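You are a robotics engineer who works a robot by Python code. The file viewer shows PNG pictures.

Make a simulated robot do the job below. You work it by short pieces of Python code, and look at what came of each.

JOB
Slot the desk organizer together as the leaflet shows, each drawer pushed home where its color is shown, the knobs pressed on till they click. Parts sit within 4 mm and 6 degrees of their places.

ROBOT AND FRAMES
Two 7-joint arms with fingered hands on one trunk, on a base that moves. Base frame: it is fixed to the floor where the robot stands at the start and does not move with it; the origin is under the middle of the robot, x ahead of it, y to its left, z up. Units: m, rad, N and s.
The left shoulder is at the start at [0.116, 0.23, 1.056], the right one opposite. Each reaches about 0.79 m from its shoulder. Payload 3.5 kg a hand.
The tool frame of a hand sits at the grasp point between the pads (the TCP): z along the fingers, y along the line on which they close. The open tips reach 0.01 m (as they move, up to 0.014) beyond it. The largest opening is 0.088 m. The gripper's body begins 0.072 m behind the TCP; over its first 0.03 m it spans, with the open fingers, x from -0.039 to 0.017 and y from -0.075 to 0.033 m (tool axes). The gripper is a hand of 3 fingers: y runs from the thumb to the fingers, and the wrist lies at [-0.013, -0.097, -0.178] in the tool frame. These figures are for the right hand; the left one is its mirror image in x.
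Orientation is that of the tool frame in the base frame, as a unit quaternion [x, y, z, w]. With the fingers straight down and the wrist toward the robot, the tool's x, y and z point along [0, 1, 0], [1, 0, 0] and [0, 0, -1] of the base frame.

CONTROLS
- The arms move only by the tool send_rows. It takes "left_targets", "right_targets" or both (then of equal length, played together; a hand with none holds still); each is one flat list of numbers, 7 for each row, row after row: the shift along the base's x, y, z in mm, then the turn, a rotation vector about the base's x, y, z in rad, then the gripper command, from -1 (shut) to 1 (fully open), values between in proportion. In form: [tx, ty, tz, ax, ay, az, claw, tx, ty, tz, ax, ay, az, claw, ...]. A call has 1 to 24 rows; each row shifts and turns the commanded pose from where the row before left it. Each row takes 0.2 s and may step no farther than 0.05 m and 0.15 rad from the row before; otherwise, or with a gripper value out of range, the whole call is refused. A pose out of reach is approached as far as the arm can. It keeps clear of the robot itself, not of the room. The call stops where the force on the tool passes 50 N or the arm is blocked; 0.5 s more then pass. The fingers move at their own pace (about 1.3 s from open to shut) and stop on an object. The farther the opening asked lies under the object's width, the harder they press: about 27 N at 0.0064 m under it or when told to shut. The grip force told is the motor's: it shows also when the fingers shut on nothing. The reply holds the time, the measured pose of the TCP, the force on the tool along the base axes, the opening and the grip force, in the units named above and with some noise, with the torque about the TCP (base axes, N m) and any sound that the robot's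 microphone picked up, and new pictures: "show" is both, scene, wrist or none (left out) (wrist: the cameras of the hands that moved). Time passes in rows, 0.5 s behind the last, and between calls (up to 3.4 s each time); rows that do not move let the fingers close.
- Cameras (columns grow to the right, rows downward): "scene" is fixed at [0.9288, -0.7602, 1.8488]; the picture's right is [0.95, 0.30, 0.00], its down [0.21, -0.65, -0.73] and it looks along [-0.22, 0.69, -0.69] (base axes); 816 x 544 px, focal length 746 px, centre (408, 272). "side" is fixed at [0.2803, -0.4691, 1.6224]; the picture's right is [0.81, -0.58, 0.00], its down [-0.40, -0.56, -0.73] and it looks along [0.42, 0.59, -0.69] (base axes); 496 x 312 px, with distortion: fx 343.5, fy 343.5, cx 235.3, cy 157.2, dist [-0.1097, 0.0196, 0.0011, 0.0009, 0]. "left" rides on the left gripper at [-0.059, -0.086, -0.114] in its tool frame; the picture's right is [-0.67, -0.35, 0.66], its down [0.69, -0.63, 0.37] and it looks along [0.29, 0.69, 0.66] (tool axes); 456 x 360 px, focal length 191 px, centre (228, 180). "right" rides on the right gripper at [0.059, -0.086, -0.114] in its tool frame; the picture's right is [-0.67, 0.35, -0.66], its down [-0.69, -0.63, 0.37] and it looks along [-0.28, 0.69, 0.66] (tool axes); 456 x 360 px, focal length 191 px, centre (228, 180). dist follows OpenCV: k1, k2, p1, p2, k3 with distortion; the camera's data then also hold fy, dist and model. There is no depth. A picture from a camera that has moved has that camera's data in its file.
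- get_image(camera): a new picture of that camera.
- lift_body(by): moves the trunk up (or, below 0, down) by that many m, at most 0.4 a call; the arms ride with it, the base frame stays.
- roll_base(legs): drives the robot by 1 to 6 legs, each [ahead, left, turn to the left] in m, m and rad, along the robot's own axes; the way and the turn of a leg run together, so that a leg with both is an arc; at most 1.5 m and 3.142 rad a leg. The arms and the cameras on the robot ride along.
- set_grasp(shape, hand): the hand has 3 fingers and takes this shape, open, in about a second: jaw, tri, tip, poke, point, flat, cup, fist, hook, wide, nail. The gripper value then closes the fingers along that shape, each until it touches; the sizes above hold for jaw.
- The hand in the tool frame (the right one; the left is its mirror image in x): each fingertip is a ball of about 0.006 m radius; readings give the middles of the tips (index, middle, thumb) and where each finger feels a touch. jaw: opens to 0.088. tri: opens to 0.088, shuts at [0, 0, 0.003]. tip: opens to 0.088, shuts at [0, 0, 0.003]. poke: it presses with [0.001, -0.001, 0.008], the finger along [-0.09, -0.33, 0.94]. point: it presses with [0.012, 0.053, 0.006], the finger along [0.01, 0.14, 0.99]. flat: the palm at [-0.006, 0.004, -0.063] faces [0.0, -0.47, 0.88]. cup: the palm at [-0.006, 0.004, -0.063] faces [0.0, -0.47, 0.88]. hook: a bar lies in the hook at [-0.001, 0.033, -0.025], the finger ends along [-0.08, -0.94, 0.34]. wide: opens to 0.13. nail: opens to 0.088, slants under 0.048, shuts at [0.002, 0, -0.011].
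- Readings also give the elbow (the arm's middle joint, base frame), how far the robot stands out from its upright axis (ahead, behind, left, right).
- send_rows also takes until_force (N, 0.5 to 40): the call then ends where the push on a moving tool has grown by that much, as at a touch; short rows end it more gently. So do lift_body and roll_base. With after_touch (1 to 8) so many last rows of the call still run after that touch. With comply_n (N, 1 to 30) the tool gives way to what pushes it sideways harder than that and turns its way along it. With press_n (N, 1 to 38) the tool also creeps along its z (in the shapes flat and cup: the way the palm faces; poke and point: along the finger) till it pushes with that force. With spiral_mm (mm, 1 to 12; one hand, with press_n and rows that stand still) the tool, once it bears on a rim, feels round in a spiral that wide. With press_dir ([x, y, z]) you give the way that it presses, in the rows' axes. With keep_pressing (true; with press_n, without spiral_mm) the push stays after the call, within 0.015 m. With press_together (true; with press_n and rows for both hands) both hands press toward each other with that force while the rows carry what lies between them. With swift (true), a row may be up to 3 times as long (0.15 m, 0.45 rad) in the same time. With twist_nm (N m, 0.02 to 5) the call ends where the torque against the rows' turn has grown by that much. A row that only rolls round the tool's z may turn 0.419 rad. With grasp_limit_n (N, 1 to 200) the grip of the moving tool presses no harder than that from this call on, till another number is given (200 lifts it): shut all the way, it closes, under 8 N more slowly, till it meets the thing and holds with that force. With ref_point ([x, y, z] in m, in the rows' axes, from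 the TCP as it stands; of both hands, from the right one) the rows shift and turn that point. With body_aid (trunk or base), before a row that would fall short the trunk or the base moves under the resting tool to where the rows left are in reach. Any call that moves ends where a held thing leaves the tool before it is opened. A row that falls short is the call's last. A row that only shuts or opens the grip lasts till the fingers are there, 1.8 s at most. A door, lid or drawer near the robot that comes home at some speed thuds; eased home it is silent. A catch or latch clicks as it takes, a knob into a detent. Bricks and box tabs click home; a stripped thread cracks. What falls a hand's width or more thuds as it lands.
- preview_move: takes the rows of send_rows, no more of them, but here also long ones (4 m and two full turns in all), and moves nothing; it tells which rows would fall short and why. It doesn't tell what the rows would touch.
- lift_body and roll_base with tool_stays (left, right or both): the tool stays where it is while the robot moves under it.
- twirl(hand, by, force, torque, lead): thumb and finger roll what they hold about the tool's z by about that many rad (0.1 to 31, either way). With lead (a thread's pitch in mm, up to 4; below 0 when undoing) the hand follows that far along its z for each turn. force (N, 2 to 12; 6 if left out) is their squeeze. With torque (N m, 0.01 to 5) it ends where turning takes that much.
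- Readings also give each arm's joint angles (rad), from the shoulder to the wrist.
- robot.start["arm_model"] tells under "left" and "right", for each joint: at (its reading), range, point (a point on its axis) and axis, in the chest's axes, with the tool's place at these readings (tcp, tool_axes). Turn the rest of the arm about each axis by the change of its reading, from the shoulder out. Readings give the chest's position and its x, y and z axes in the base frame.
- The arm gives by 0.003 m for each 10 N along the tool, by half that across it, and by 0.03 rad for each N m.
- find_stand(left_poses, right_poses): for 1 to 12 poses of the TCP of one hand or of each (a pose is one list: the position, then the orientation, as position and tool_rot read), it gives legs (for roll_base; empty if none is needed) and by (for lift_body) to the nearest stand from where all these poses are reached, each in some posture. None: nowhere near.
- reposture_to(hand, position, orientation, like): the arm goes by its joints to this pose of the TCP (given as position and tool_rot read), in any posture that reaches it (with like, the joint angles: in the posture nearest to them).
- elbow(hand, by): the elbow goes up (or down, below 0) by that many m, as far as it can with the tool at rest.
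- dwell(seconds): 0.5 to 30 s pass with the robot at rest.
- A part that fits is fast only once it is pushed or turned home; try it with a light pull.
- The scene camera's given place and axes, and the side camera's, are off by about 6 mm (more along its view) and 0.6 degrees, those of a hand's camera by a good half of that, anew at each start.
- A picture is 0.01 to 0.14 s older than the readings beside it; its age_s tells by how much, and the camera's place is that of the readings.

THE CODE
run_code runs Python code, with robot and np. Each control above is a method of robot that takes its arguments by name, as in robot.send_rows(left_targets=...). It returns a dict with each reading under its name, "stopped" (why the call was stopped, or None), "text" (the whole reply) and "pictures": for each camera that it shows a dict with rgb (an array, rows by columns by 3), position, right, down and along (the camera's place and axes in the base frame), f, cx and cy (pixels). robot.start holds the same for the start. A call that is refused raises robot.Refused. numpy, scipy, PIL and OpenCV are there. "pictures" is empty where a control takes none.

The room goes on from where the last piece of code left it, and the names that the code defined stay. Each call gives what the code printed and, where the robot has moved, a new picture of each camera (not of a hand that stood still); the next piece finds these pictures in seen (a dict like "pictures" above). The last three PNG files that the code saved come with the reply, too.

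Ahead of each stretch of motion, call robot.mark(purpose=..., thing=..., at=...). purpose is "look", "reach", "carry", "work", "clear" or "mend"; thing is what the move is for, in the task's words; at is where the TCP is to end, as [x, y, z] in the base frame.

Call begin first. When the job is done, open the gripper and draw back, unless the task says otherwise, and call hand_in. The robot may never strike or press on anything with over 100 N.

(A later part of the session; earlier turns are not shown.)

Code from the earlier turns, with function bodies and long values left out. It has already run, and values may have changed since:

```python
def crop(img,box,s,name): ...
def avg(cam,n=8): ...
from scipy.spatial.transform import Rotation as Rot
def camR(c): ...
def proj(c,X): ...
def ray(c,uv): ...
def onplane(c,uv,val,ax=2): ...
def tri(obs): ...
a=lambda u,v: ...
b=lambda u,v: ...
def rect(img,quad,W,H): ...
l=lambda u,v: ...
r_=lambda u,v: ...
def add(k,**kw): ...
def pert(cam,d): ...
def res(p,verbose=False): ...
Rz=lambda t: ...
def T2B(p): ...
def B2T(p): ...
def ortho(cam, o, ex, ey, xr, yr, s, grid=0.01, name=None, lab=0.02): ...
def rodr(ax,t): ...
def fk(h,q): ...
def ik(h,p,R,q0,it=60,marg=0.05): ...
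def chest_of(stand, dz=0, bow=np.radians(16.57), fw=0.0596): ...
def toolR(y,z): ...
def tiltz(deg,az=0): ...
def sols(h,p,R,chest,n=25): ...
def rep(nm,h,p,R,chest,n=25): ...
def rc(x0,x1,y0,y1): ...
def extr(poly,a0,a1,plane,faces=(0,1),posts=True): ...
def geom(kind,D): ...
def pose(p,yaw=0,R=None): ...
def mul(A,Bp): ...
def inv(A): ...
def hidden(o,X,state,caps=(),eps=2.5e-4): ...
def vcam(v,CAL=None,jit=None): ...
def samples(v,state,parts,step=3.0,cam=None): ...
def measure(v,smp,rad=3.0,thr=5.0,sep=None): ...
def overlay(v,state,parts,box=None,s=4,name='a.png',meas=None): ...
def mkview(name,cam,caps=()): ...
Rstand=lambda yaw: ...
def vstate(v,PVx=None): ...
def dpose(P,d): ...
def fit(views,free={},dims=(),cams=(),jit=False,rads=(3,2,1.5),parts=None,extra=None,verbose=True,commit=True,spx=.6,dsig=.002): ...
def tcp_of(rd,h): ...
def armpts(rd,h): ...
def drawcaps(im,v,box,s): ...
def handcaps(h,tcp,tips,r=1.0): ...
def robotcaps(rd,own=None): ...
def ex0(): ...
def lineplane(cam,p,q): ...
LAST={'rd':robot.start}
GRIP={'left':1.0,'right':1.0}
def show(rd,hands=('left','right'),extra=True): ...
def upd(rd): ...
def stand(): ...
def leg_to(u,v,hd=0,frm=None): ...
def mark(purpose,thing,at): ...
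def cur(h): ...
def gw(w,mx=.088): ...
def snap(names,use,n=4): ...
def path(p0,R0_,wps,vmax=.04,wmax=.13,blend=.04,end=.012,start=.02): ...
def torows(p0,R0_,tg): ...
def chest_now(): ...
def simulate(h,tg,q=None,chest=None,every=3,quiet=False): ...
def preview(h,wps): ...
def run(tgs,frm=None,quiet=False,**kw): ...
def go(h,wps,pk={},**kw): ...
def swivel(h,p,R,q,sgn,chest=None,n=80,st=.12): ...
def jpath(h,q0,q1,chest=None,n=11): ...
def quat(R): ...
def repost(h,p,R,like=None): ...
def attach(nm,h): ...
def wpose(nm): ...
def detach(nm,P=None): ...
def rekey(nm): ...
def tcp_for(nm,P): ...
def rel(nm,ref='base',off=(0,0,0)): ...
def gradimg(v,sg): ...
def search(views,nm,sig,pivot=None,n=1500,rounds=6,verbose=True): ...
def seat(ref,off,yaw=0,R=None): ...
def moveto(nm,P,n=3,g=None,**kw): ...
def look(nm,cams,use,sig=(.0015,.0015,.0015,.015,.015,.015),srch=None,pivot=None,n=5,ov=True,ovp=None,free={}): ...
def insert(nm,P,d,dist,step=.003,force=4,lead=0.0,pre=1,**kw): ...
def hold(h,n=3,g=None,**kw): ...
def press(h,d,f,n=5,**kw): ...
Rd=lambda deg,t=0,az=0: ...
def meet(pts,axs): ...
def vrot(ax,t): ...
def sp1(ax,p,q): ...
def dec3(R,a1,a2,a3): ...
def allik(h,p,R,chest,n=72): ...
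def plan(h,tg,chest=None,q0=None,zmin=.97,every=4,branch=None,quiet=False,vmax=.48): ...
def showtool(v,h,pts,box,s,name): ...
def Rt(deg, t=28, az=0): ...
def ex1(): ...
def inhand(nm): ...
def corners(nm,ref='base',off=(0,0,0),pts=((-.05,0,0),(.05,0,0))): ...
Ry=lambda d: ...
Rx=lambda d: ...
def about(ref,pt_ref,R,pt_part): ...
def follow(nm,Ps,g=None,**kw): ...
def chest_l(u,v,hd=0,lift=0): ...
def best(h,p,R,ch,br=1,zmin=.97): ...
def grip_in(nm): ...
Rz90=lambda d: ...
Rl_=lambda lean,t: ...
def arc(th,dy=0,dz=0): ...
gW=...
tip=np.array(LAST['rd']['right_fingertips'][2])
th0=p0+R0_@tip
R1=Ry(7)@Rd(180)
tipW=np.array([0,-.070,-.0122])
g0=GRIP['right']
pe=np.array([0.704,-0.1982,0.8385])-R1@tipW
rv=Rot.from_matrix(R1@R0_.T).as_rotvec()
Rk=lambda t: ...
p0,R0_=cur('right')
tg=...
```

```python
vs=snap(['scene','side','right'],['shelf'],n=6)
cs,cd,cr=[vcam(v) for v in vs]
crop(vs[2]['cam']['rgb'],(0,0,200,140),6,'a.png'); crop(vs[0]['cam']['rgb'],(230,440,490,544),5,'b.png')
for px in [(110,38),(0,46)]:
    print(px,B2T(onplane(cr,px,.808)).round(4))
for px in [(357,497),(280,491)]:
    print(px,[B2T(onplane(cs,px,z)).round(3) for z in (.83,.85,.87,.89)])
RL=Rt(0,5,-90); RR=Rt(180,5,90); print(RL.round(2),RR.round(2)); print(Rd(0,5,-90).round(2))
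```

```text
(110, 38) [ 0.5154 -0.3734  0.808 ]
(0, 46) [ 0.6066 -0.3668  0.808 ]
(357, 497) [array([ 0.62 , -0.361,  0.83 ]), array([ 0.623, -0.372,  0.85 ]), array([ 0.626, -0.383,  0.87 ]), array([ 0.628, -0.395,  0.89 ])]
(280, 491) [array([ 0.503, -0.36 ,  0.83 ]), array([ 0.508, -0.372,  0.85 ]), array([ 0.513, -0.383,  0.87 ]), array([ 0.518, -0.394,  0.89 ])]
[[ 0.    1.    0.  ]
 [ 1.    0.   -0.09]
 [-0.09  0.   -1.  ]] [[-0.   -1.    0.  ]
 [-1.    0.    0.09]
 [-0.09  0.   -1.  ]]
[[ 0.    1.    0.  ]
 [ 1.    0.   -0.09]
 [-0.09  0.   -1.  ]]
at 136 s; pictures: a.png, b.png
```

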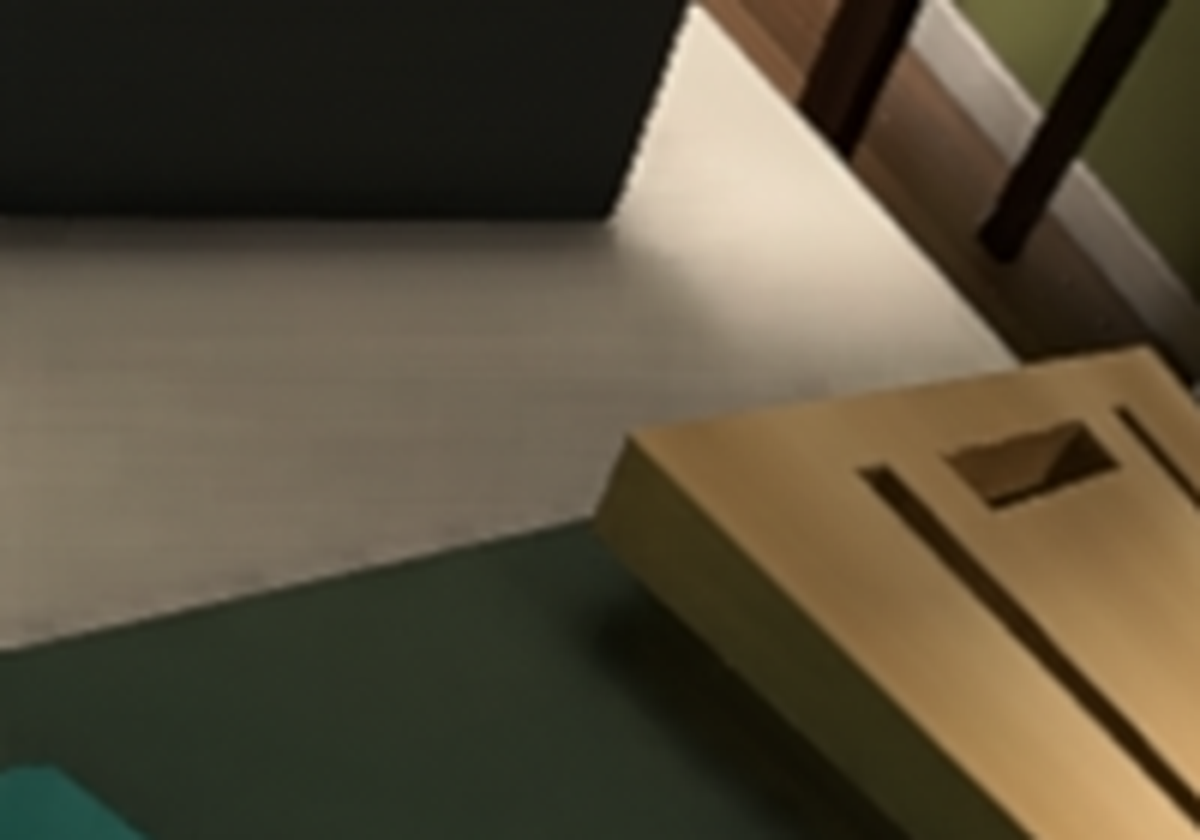

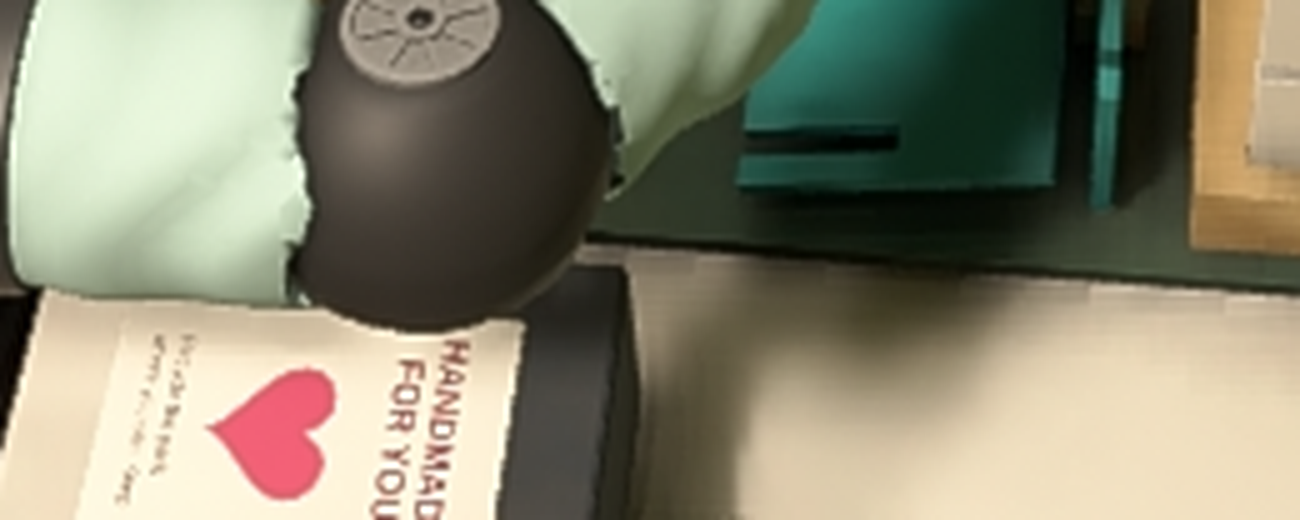

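```python
RL=Rt(0,3,-90); RR=Rt(180,3,90)
p0,R0_=cur('right'); gR=gW(.008)
tR=[(p0+[0,0,.005],R0_,1),(p0+[0,0,.011],R0_,1),(p0+[0,0,.019],R0_,1)]
tR+=path(tR[-1][0],R0_,[((0.603,-0.205,0.868),R0_,1),((0.66,-0.30,0.872),RR,gR),((0.671,-0.3395,0.866),RR,gR),((0.671,-0.339,0.8365),RR,gR)],vmax=.03,blend=.015,start=.012,end=.008)
pl,Rl=cur('left'); gL=GRIP['left']; print(gL)
tL=path(pl,Rl,[((0.655,-0.04,0.90),RL,gL),((0.643,-0.0585,0.865),RL,gL),((0.643,-0.0585,0.8365),RL,gL)],vmax=.03,blend=.02,end=.008)
print(len(tR),len(tL))
tL=[(pl,Rl,gL)]*(len(tR)-len(tL))+tL
plan('right',tR,q0=LAST['rd']['right_joint angles']); plan('left',tL,q0=LAST['rd']['left_joint angles'])
simulate('right',tR,every=5); simulate('left',tL,every=5)
for t in tR: print(t[0].round(3),round(t[2],2))
```

```text
-0.4545454545454545
12 10
cost 0.09 min margin 0.58
   0 [ 0.598 -0.198  0.826] [ 1.85  0.51 -1.48  1.31 -1.52  2.13  0.43] el [ 0.58 -0.43  1.04] wr [ 0.72 -0.18  0.99]
   4 [ 0.608 -0.213  0.867] [ 1.9   0.58 -1.45  1.33 -1.54  2.23  0.38] el [ 0.58 -0.45  1.06] wr [ 0.73 -0.2   1.03]
   8 [ 0.664 -0.314  0.87 ] [ 1.92  0.83 -1.54  1.35 -1.61  2.23  0.12] el [ 0.57 -0.52  1.09] wr [ 0.76 -0.31  1.05]
   11 [ 0.671 -0.339  0.836] [ 1.83  0.85 -1.52  1.34 -1.69  2.22  0.06] el [ 0.56 -0.53  1.06] wr [ 0.77 -0.34  1.01]
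cost 0.64 min margin 0.17
   0 [0.702 0.09  0.989] [ 2.07  1.78 -1.57  2.06 -1.84  1.01 -2.25] el [0.35 0.32 1.14] wr [0.59 0.16 1.14]
   4 [0.681 0.033 0.949] [ 2.13  1.63 -1.64  2.22 -2.12  1.14 -2.07] el [0.4  0.3  1.14] wr [0.58 0.08 1.12]
   8 [ 0.65  -0.048  0.885] [ 2.08  1.29 -1.66  2.33 -2.47  1.42 -1.88] el [0.48 0.24 1.14] wr [ 0.55 -0.03  1.06]
   11 [ 0.643 -0.058  0.836] [ 1.84  1.21 -1.56  2.35 -2.69  1.52 -1.85] el [0.5  0.24 1.09] wr [ 0.55 -0.04  1.01]
0 ok [ 0.598 -0.198  0.826] q [ 1.84  0.5  -1.45  1.31 -1.55  2.15  0.44] el [ 0.58 -0.43  1.03] wr [ 0.72 -0.18  0.99]
5 ok [ 0.623 -0.238  0.869] q [ 1.92  0.64 -1.46  1.34 -1.56  2.23  0.33] el [ 0.58 -0.47  1.07] wr [ 0.73 -0.23  1.04]
10 ok [ 0.671 -0.339  0.844] q [ 1.88  0.86 -1.55  1.35 -1.64  2.21  0.07] el [ 0.56 -0.53  1.07] wr [ 0.77 -0.34  1.02]
11 ok [ 0.671 -0.339  0.836] q [ 1.86  0.85 -1.55  1.35 -1.65  2.2   0.08] el [ 0.56 -0.53  1.07] wr [ 0.77 -0.34  1.01]
0 ok [0.702 0.09  0.989] q [ 2.07  1.82 -1.56  2.08 -1.82  1.02 -2.3 ] el [0.35 0.32 1.13] wr [0.59 0.16 1.14]
5 ok [0.674 0.011 0.935] q [ 2.09  1.6  -1.59  2.28 -2.2   1.22 -2.06] el [0.41 0.29 1.14] wr [0.57 0.05 1.11]
10 ok [ 0.643 -0.058  0.844] q [ 2.01  1.24 -1.71  2.37 -2.61  1.43 -1.78] el [0.5  0.23 1.12] wr [ 0.55 -0.04  1.02]
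11 ok [ 0.643 -0.058  0.836] q [ 1.99  1.24 -1.72  2.37 -2.63  1.42 -1.76] el [0.5  0.23 1.12] wr [ 0.55 -0.04  1.01]
[ 0.598 -0.198  0.826] 1
[ 0.598 -0.198  0.832] 1
[ 0.598 -0.198  0.84 ] 1
[ 0.6   -0.201  0.851] 1
[ 0.608 -0.213  0.867] -0.88
[ 0.623 -0.238  0.869] -0.88
[ 0.638 -0.263  0.87 ] -0.88
[ 0.653 -0.288  0.871] -0.88
[ 0.664 -0.314  0.87 ] -0.88
[ 0.67  -0.336  0.861] -0.88
[ 0.671 -0.339  0.844] -0.88
[ 0.671 -0.339  0.836] -0.88
at 136 s; pictures: none, as the robot has not moved
```

```python
RL=Rt(0,12,-90)
tL=path(pl,Rl,[((0.655,-0.04,0.90),RL,gL),((0.643,-0.058,0.865),RL,gL),((0.643,-0.058,0.8375),RL,gL)],vmax=.025,blend=.02,end=.008)
tR2=tR[:9]+[(np.array([.669,-.333,.866]),RR,gR),(np.array([.671,-.339,.854]),RR,gR),(np.array([.671,-.339,.843]),RR,gR),(np.array([.671,-.339,.8375]),RR,gR)]
tL=[(pl,Rl,gL)]*(len(tR2)-len(tL))+tL
simulate('left',tL+[(np.array([.607,-.065,.823]),RL,gL)],every=20)
mark('mend','shelf',tR2[-1][0])
run({'right':tR2,'left':tL})
detach('shelf',(np.array([0.6994,-0.198,0.8283]),Ry(15)@Rz(np.radians(180))))
vs=look('shelf',['scene','right','left'],['shelf','top','longB'],sig=(.004,.004,.004,.04,.04,.04),srch=(.003,.002,.002,.01,.1,.02))
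print(wpose('shelf'))
def tips_in(h,nm):
    p,R=cur(h); P=inv(wpose(nm)); return (np.array([P[0]+P[1]@(p+R@np.array(t)) for t in LAST['rd'][h+'_fingertips']])*1e3).round(1)
print(tips_in('right','shelf')); print(tips_in('left','shelf'))
```

```text
0 ok [0.702 0.09  0.989] q [ 2.07  1.82 -1.56  2.08 -1.82  1.02 -2.3 ] el [0.35 0.32 1.13] wr [0.59 0.16 1.14]
13 FAIL [ 0.607 -0.065  0.823] q [ 1.9   1.32 -1.72  2.46 -2.76  1.33 -1.56] el [0.48 0.25 1.1 ] wr [ 0.52 -0.01  0.99]
right p [ 0.6715 -0.3408  0.8361] y [-1.    -0.004 -0.004] z [ 0.004  0.052 -0.999] F [ 0.8 -0.3  0.2] M [ 0.02  0.01 -0.02] w 0.0066 gf 0.0
   q [ 1.87  0.87 -1.54  1.38 -1.64  2.19  0.1 ] el [ 0.564 -0.539  1.068] tips [[0.0053, 0.0094, 0.003], [-0.0093, 0.0082, 0.0037], [0.0002, -0.0089, 0.0021]]
left p [ 0.6445 -0.0591  0.8365] y [ 1.    -0.004 -0.006] z [-0.007 -0.21  -0.978] F [-0.1 -0.4 -0.2] M [ 0.04  0.04 -0.02] w 0.0232 gf 0.0
   q [ 1.92  1.35 -1.68  2.41 -2.61  1.24 -1.67] el [0.478 0.254 1.106] tips [[-0.0054, 0.0178, 0.0038], [0.0088, 0.0175, 0.0033], [-0.0006, -0.0188, 0.0028]]
  > left joints allow a turn about the tool's z of: [0.698, -5.76]
  > right joints allow a turn about the tool's z of: [2.094, -3.84]
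   err mm [ 0.5 -1.8 -1.4] deg [-0.01 -0.23  0.22]
   err mm [ 1.5 -1.1 -1. ] deg [-0.12  0.33 -0.25]
search shelf 738.0 -> 941.5 [-1.5  0.3  1.5 -0.4  1.6 -0.3]
views: [('scene', 287, 0.13), ('right', 268, 0.19), ('left', 289, 0.35)]
shelf#69 [ 0.6979 -0.1977  0.8291] rv [ 25.5   0.2 177.8] moved [ 0.  -0.  -0.7  0.3 -0.2 -0. ] sd [0.2 0.2 0.2 0.1 0.2 0.1]
(array([ 0.6979, -0.1977,  0.8291]), array([[-0.9597, -0.0056,  0.281 ],
       [ 0.0063, -1.    ,  0.0014],
       [ 0.281 ,  0.0031,  0.9597]]))
[[ 34.4 148.5  -6.7]
 [ 33.4 133.8  -6.3]
 [ 17.2 143.2  -0.4]]
[[  36.3 -132.2   -5.3]
 [  35.9 -146.2   -7.7]
 [  71.5 -137.1  -15.4]]
at 140 s; pictures: scene, right, left, side, a.png, b.png, c.png
```

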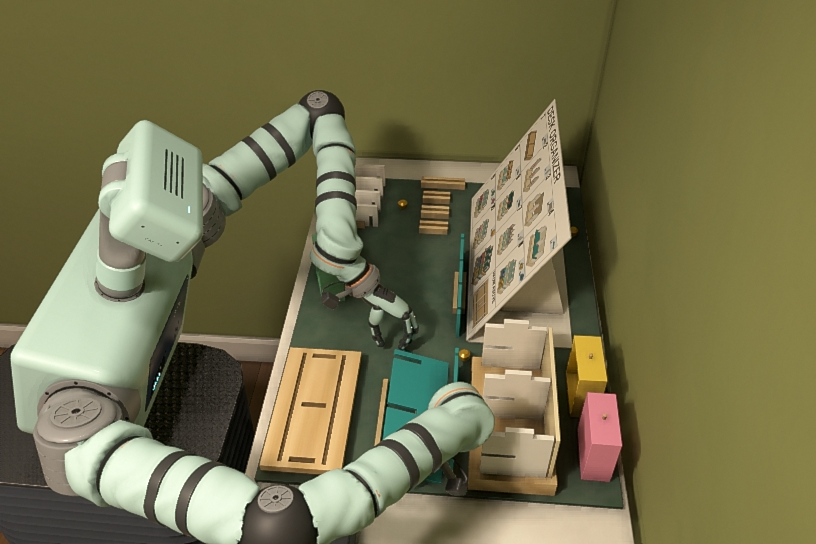

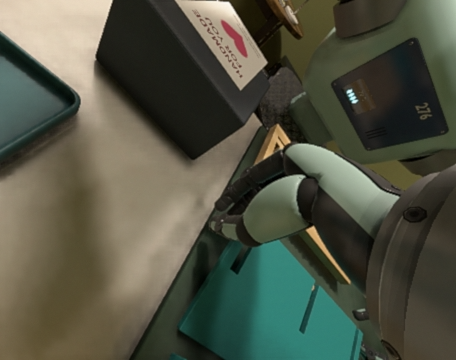

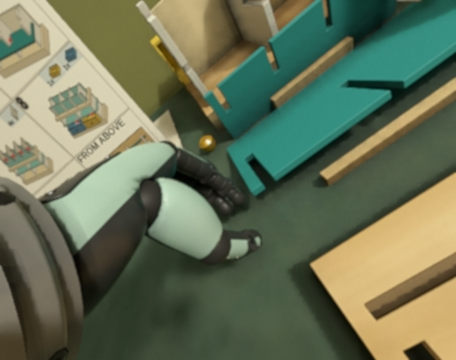

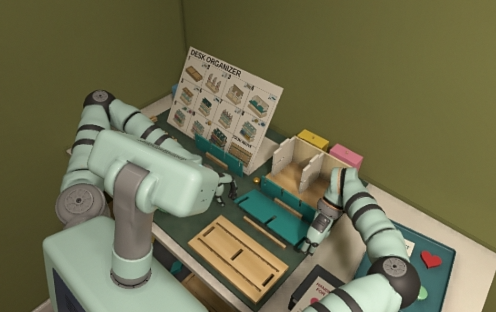

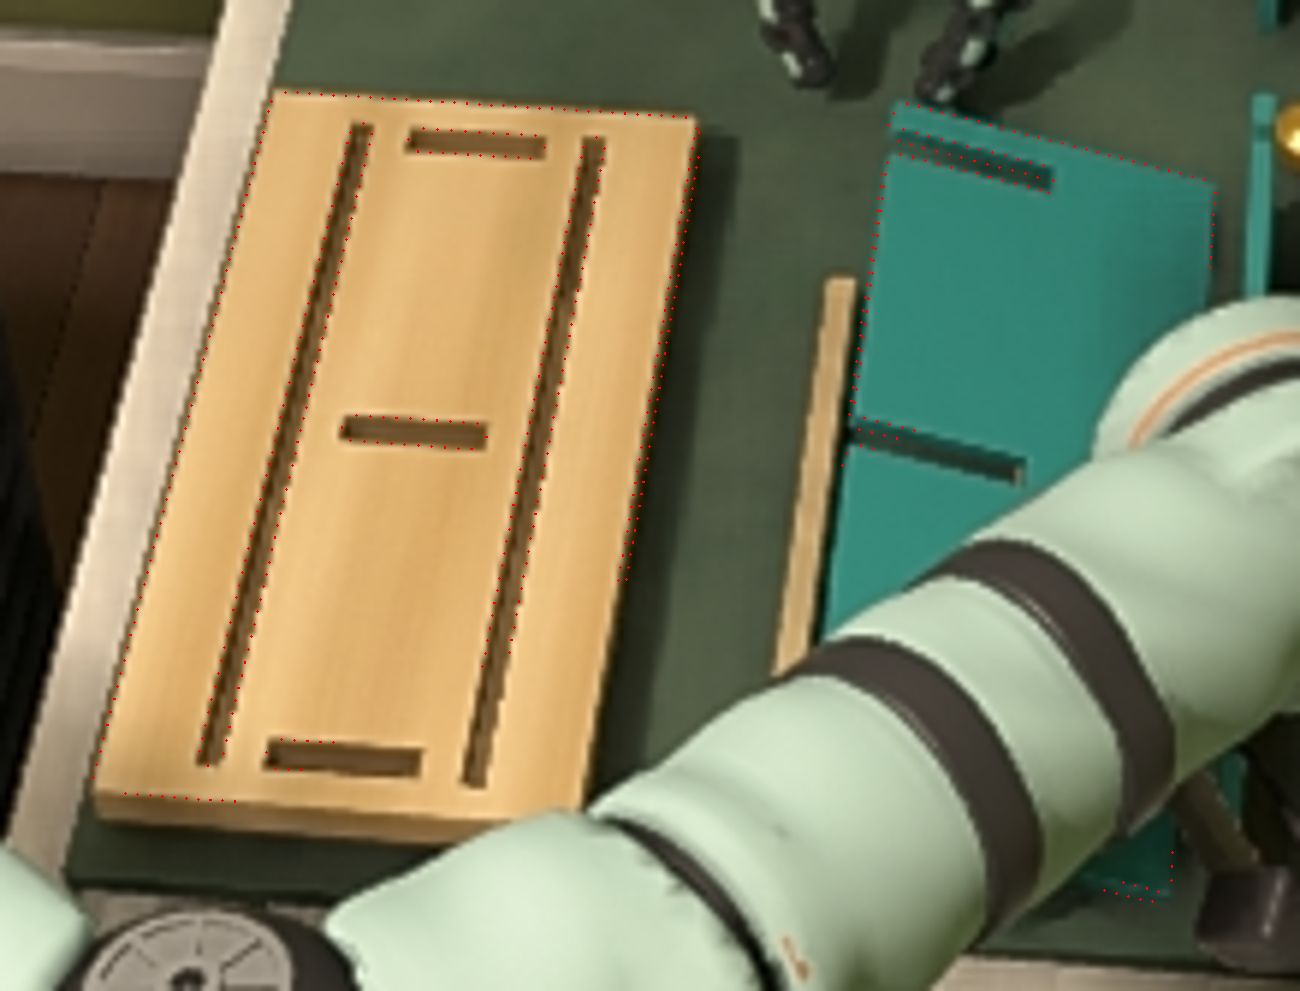

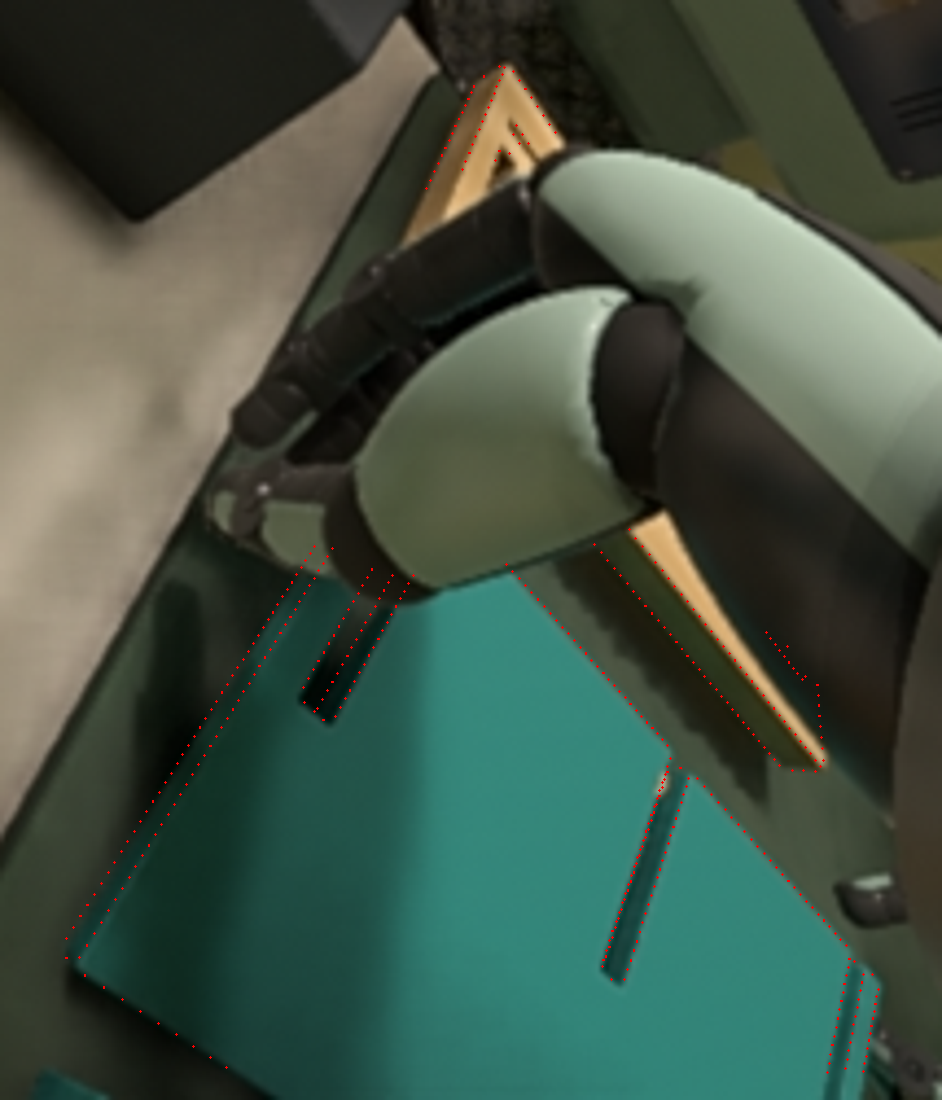

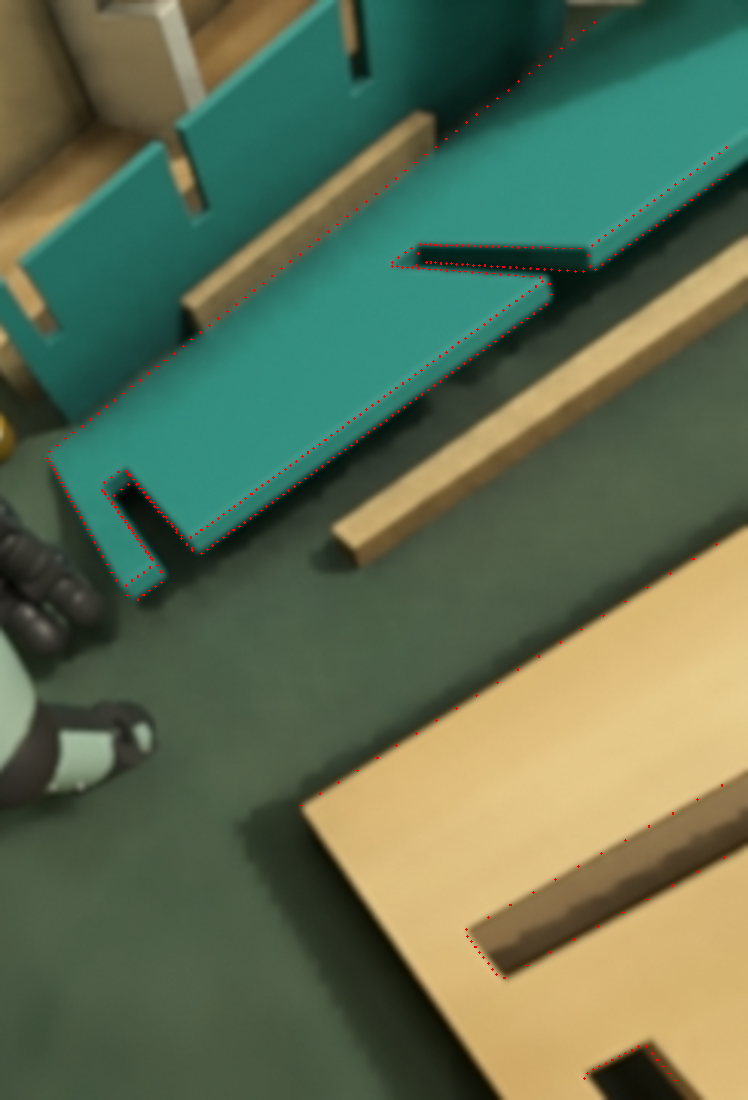

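```python
def ball(h,k): p,R=cur(h); t=np.array(LAST['rd'][h+'_fingertips'][k]); return p+R@t,t
bR,tRb=ball('right',1); bL,tLb=ball('left',0); print(bR,bL)
for pit in (0,8,14):
    R=Ry(pit)@RL; pe=np.array([0.629,-0.0715,0.8235])-R@tLb
    preview('left',[(pe,R,gL)]); print(pit,best('left',pe,R,chest_now()))
```

```text
[ 0.6633 -0.3313  0.8329] [ 0.6623 -0.0653  0.8338]
every row is in reach
left fingertips at the last pose, as now bent (base frame): [[0.627, 0.059, 0.823], [0.624, 0.073, 0.821], [0.59, 0.056, 0.823]]
0 (np.float64(0.03), np.float64(2.48))
every row is in reach
left fingertips at the last pose, as now bent (base frame): [[0.627, 0.059, 0.823], [0.624, 0.073, 0.821], [0.59, 0.056, 0.828]]
8 (np.float64(0.12), np.float64(2.39))
every row is in reach
left fingertips at the last pose, as now bent (base frame): [[0.627, 0.059, 0.823], [0.624, 0.073, 0.821], [0.591, 0.057, 0.832]]
14 (np.float64(0.19), np.float64(2.32))
at 140 s; pictures: scene, side
```

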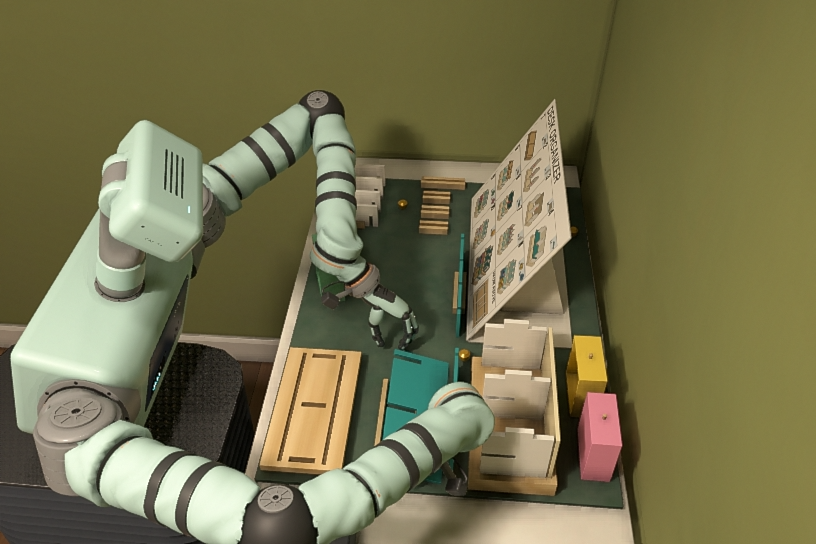

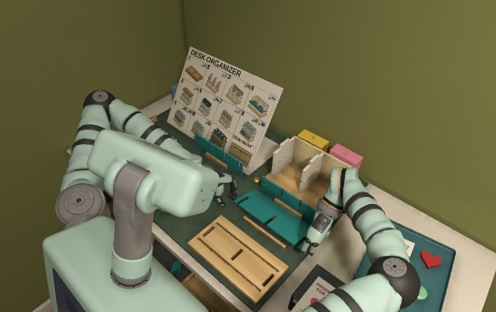

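```python
RL2=Ry(10)@RL
pR=np.array([0.6633,-0.3232,0.8352])-RR@tRb; pL=np.array([0.663,-0.0718,0.8352])-RL2@tLb
def lin(h,p,R,g,n):
    p0,R0_=cur(h); rv=Rot.from_matrix(R@R0_.T).as_rotvec()
    return [(p0+(np.array(p)-p0)*t,Rot.from_rotvec(rv*t).as_matrix()@R0_,g) for t in np.arange(1,n+1)/n]
mark('mend','shelf',pR)
run({'right':lin('right',pR,RR,gR,3),'left':lin('left',pL,RL2,gL,3)})
print(tips_in('right','shelf')); print(tips_in('left','shelf'))
rd=robot.send_rows(right_targets=[0,0,0,0,0,0,gR]*5,left_targets=[0,0,0,0,0,0,gL]*5,press_n=4,press_together=True); show(upd(rd))
print(tips_in('right','shelf')); print(tips_in('left','shelf'))
```

```text
right p [ 0.671  -0.3312  0.8379] y [-1.     0.009 -0.002] z [ 0.002  0.061 -0.998] F [-0.5 -1.1  0.2] M [-0.01 -0.02  0.01] w 0.0082 gf 0.1
   q [ 1.87  0.86 -1.53  1.38 -1.63  2.18  0.12] el [ 0.564 -0.533  1.068] tips [[0.0047, 0.0098, 0.0031], [-0.0092, 0.0099, 0.0028], [-0.0001, -0.0104, 0.0025]]
left p [ 0.6427 -0.0651  0.8404] y [ 0.985  0.004 -0.171] z [-0.167 -0.205 -0.964] F [ 0.2  2.2 -1. ] M [ 0.02 -0.04  0.02] w 0.0232 gf 0.1
   q [ 1.97  1.31 -1.65  2.29 -2.31  1.22 -1.81] el [0.485 0.241 1.114] tips [[-0.0054, 0.0178, 0.0038], [0.0088, 0.0175, 0.0033], [-0.0006, -0.0188, 0.0028]]
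  > left_touch: [[-0.01, 0.0177, 0.0054], -, -]
  > right_touch: [-, [-0.0148, 0.0123, 0.0027], -]
  > left joints allow a turn about the tool's z of: [0.698, -5.236]
  > right joints allow a turn about the tool's z of: [2.094, -4.014]
   err mm [-0.5  1.5 -0.5] deg [ 0.49 -0.1  -0.51]
   err mm [-3.2  0.7 -0.4] deg [ 0.17 -0.15  0.17]
[[ 35.9 138.1  -5.3]
 [ 36.3 124.2  -4.2]
 [ 16.8 133.4   1.2]]
[[  38.9 -126.4   -5.1]
 [  39.1 -140.4   -7.5]
 [  75.4 -131.    -9.2]]
left p [ 0.6429 -0.0655  0.8404] y [ 0.986  0.005 -0.169] z [-0.164 -0.206 -0.965] F [-0.2  3.3 -1.5] M [0.06 0.01 0.09] w 0.0241 gf 0.2
   q [ 1.97  1.3  -1.65  2.29 -2.31  1.22 -1.81] el [0.488 0.246 1.113] tips [[-0.0048, 0.0178, 0.0035], [0.0088, 0.0175, 0.0033], [-0.0006, -0.0188, 0.0028]]
right p [ 0.6721 -0.3292  0.8393] y [-1.     0.009 -0.002] z [ 0.002  0.061 -0.998] F [-0.3 -3.4 -0.1] M [ 0.02 -0.01  0.  ] w 0.0092 gf 0.0
   q [ 1.87  0.86 -1.53  1.38 -1.62  2.18  0.13] el [ 0.568 -0.531  1.067] tips [[0.0047, 0.0098, 0.0031], [-0.0092, 0.0099, 0.0028], [-0.0001, -0.0104, 0.0025]]
  > left_mean force: [-0.54, 1.91, -0.06]
  > left_touch: [[-0.009, 0.018, 0.0044], -, -]
  > right_mean force: [0.36, -1.97, -0.26]
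  > right_touch: [-, [-0.0138, 0.0123, 0.002], -]
  > left joints allow a turn about the tool's z of: [0.698, -5.236]
  > right joints allow a turn about the tool's z of: [2.094, -4.014]
[[ 35.2 136.2  -3.7]
 [ 35.6 122.3  -2.6]
 [ 16.1 131.5   2.9]]
[[  38.8 -126.6   -4.8]
 [  38.9 -140.    -7.4]
 [  75.1 -130.5   -9.2]]
at 142 s; pictures: scene, right, left, side
```

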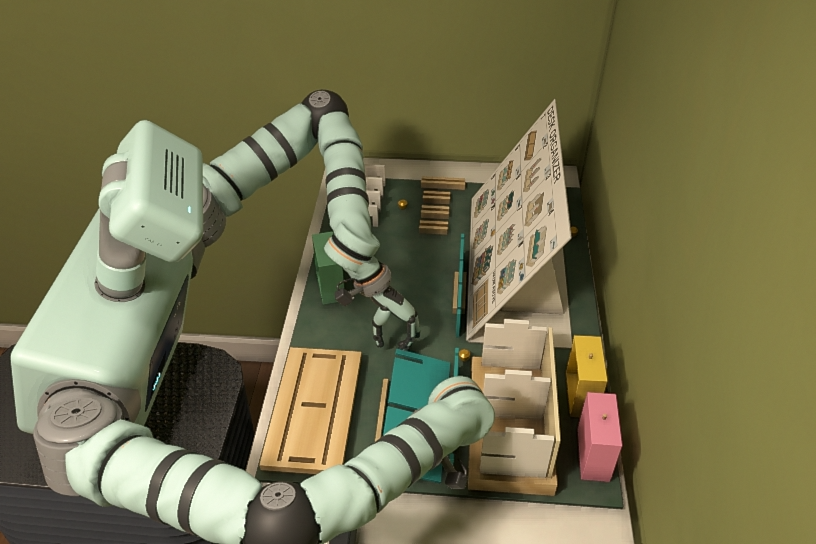

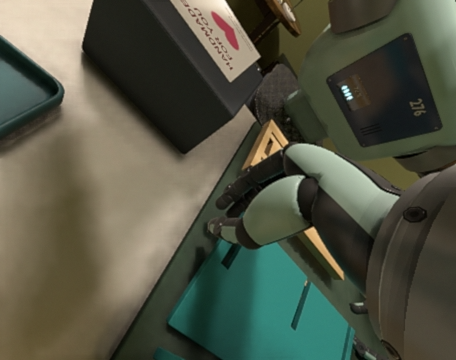

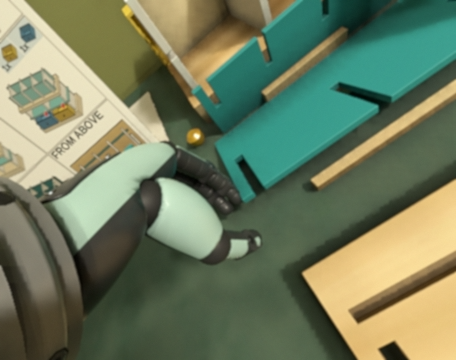

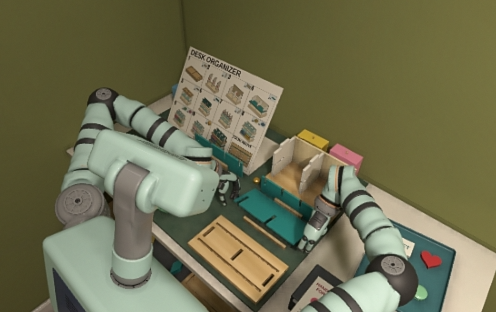

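```python
def rows_d(ds,g):
    out=[]; prev=np.zeros(3)
    for d in ds:
        d=np.array(d,float); out+=[float(x) for x in T2B(d-prev)*1e3]+[0,0,0,g]; prev=d
    return out
ds=[(-.002,0,0),(-.006,0,0),(-.011,0,-.001),(-.017,0,-.003),(-.023,0,-.006),(-.028,0,-.0085),(-.032,0,-.0105),(-.0335,0,-.0115)]
mark('mend','shelf',cur('right')[0]+ds[-1])
rd=robot.send_rows(right_targets=rows_d(ds,gR),left_targets=rows_d(ds,gL),press_n=5,press_together=True); show(upd(rd))
detach('shelf',(np.array([0.665,-0.1965,0.8268]),Rz(np.radians(180))))
vs=look('shelf',['scene','right','left'],['shelf','top','longB'],sig=(.004,.004,.004,.04,.04,.04),srch=(.004,.002,.002,.01,.04,.02))
print(wpose('shelf'))
print(tips_in('right','shelf')); print(tips_in('left','shelf'))
```

```text
left p [ 0.6111 -0.0672  0.8298] y [ 0.986  0.008 -0.169] z [-0.164 -0.206 -0.965] F [-0.2  3.8  0.2] M [-0.02 -0.03  0.05] w 0.0255 gf 0.1
   q [ 1.94  1.32 -1.66  2.42 -2.42  1.27 -1.71] el [0.484 0.25  1.108] tips [[-0.0048, 0.0178, 0.0035], [0.0088, 0.0175, 0.0033], [-0.0006, -0.0188, 0.0028]]
right p [ 0.6378 -0.3294  0.8277] y [-1.     0.007 -0.002] z [ 0.002  0.061 -0.998] F [ 0.  -4.3 -0.4] M [0.03 0.03 0.05] w 0.0083 gf 0.1
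   q [ 1.81  0.92 -1.47  1.56 -1.6   2.09  0.28] el [ 0.557 -0.554  1.054] tips [[0.0047, 0.0098, 0.0031], [-0.0094, 0.0085, 0.0041], [-0.0001, -0.0104, 0.0025]]
  > left_touch: [[-0.0096, 0.0181, 0.0032], -, -]
  > right_touch: [-, [-0.013, 0.0101, 0.003], -]
  > left joints allow a turn about the tool's z of: [0.873, -5.236]
  > right joints allow a turn about the tool's z of: [2.094, -4.014]
search shelf 660.7 -> 1060.6 [ 2.1  1.3  1.8 -0.1  0.6 -0.8]
views: [('scene', 322, 0.14), ('right', 304, 0.19), ('left', 474, 0.19)]
shelf#71 [ 0.667  -0.1955  0.8277] rv [  0.6  -0.3 179.2] moved [-0.  -0.3 -1.   0.2 -0.3  0.1] sd [0.1 0.1 0.2 0.1 0.2 0.1]
(array([ 0.667 , -0.1955,  0.8277]), array([[-0.9999, -0.0132,  0.0063],
       [ 0.0132, -0.9999, -0.0029],
       [ 0.0063, -0.0029,  1.    ]]))
[[ 37.2 138.9  -3.2]
 [ 36.  124.7  -3.4]
 [ 17.  134.   -2.2]]
[[  40.4 -122.5   -3.9]
 [  41.4 -135.8   -6.5]
 [  76.6 -126.     1.9]]
at 145 s; pictures: scene, right, left, side, a.png, b.png, c.png
```

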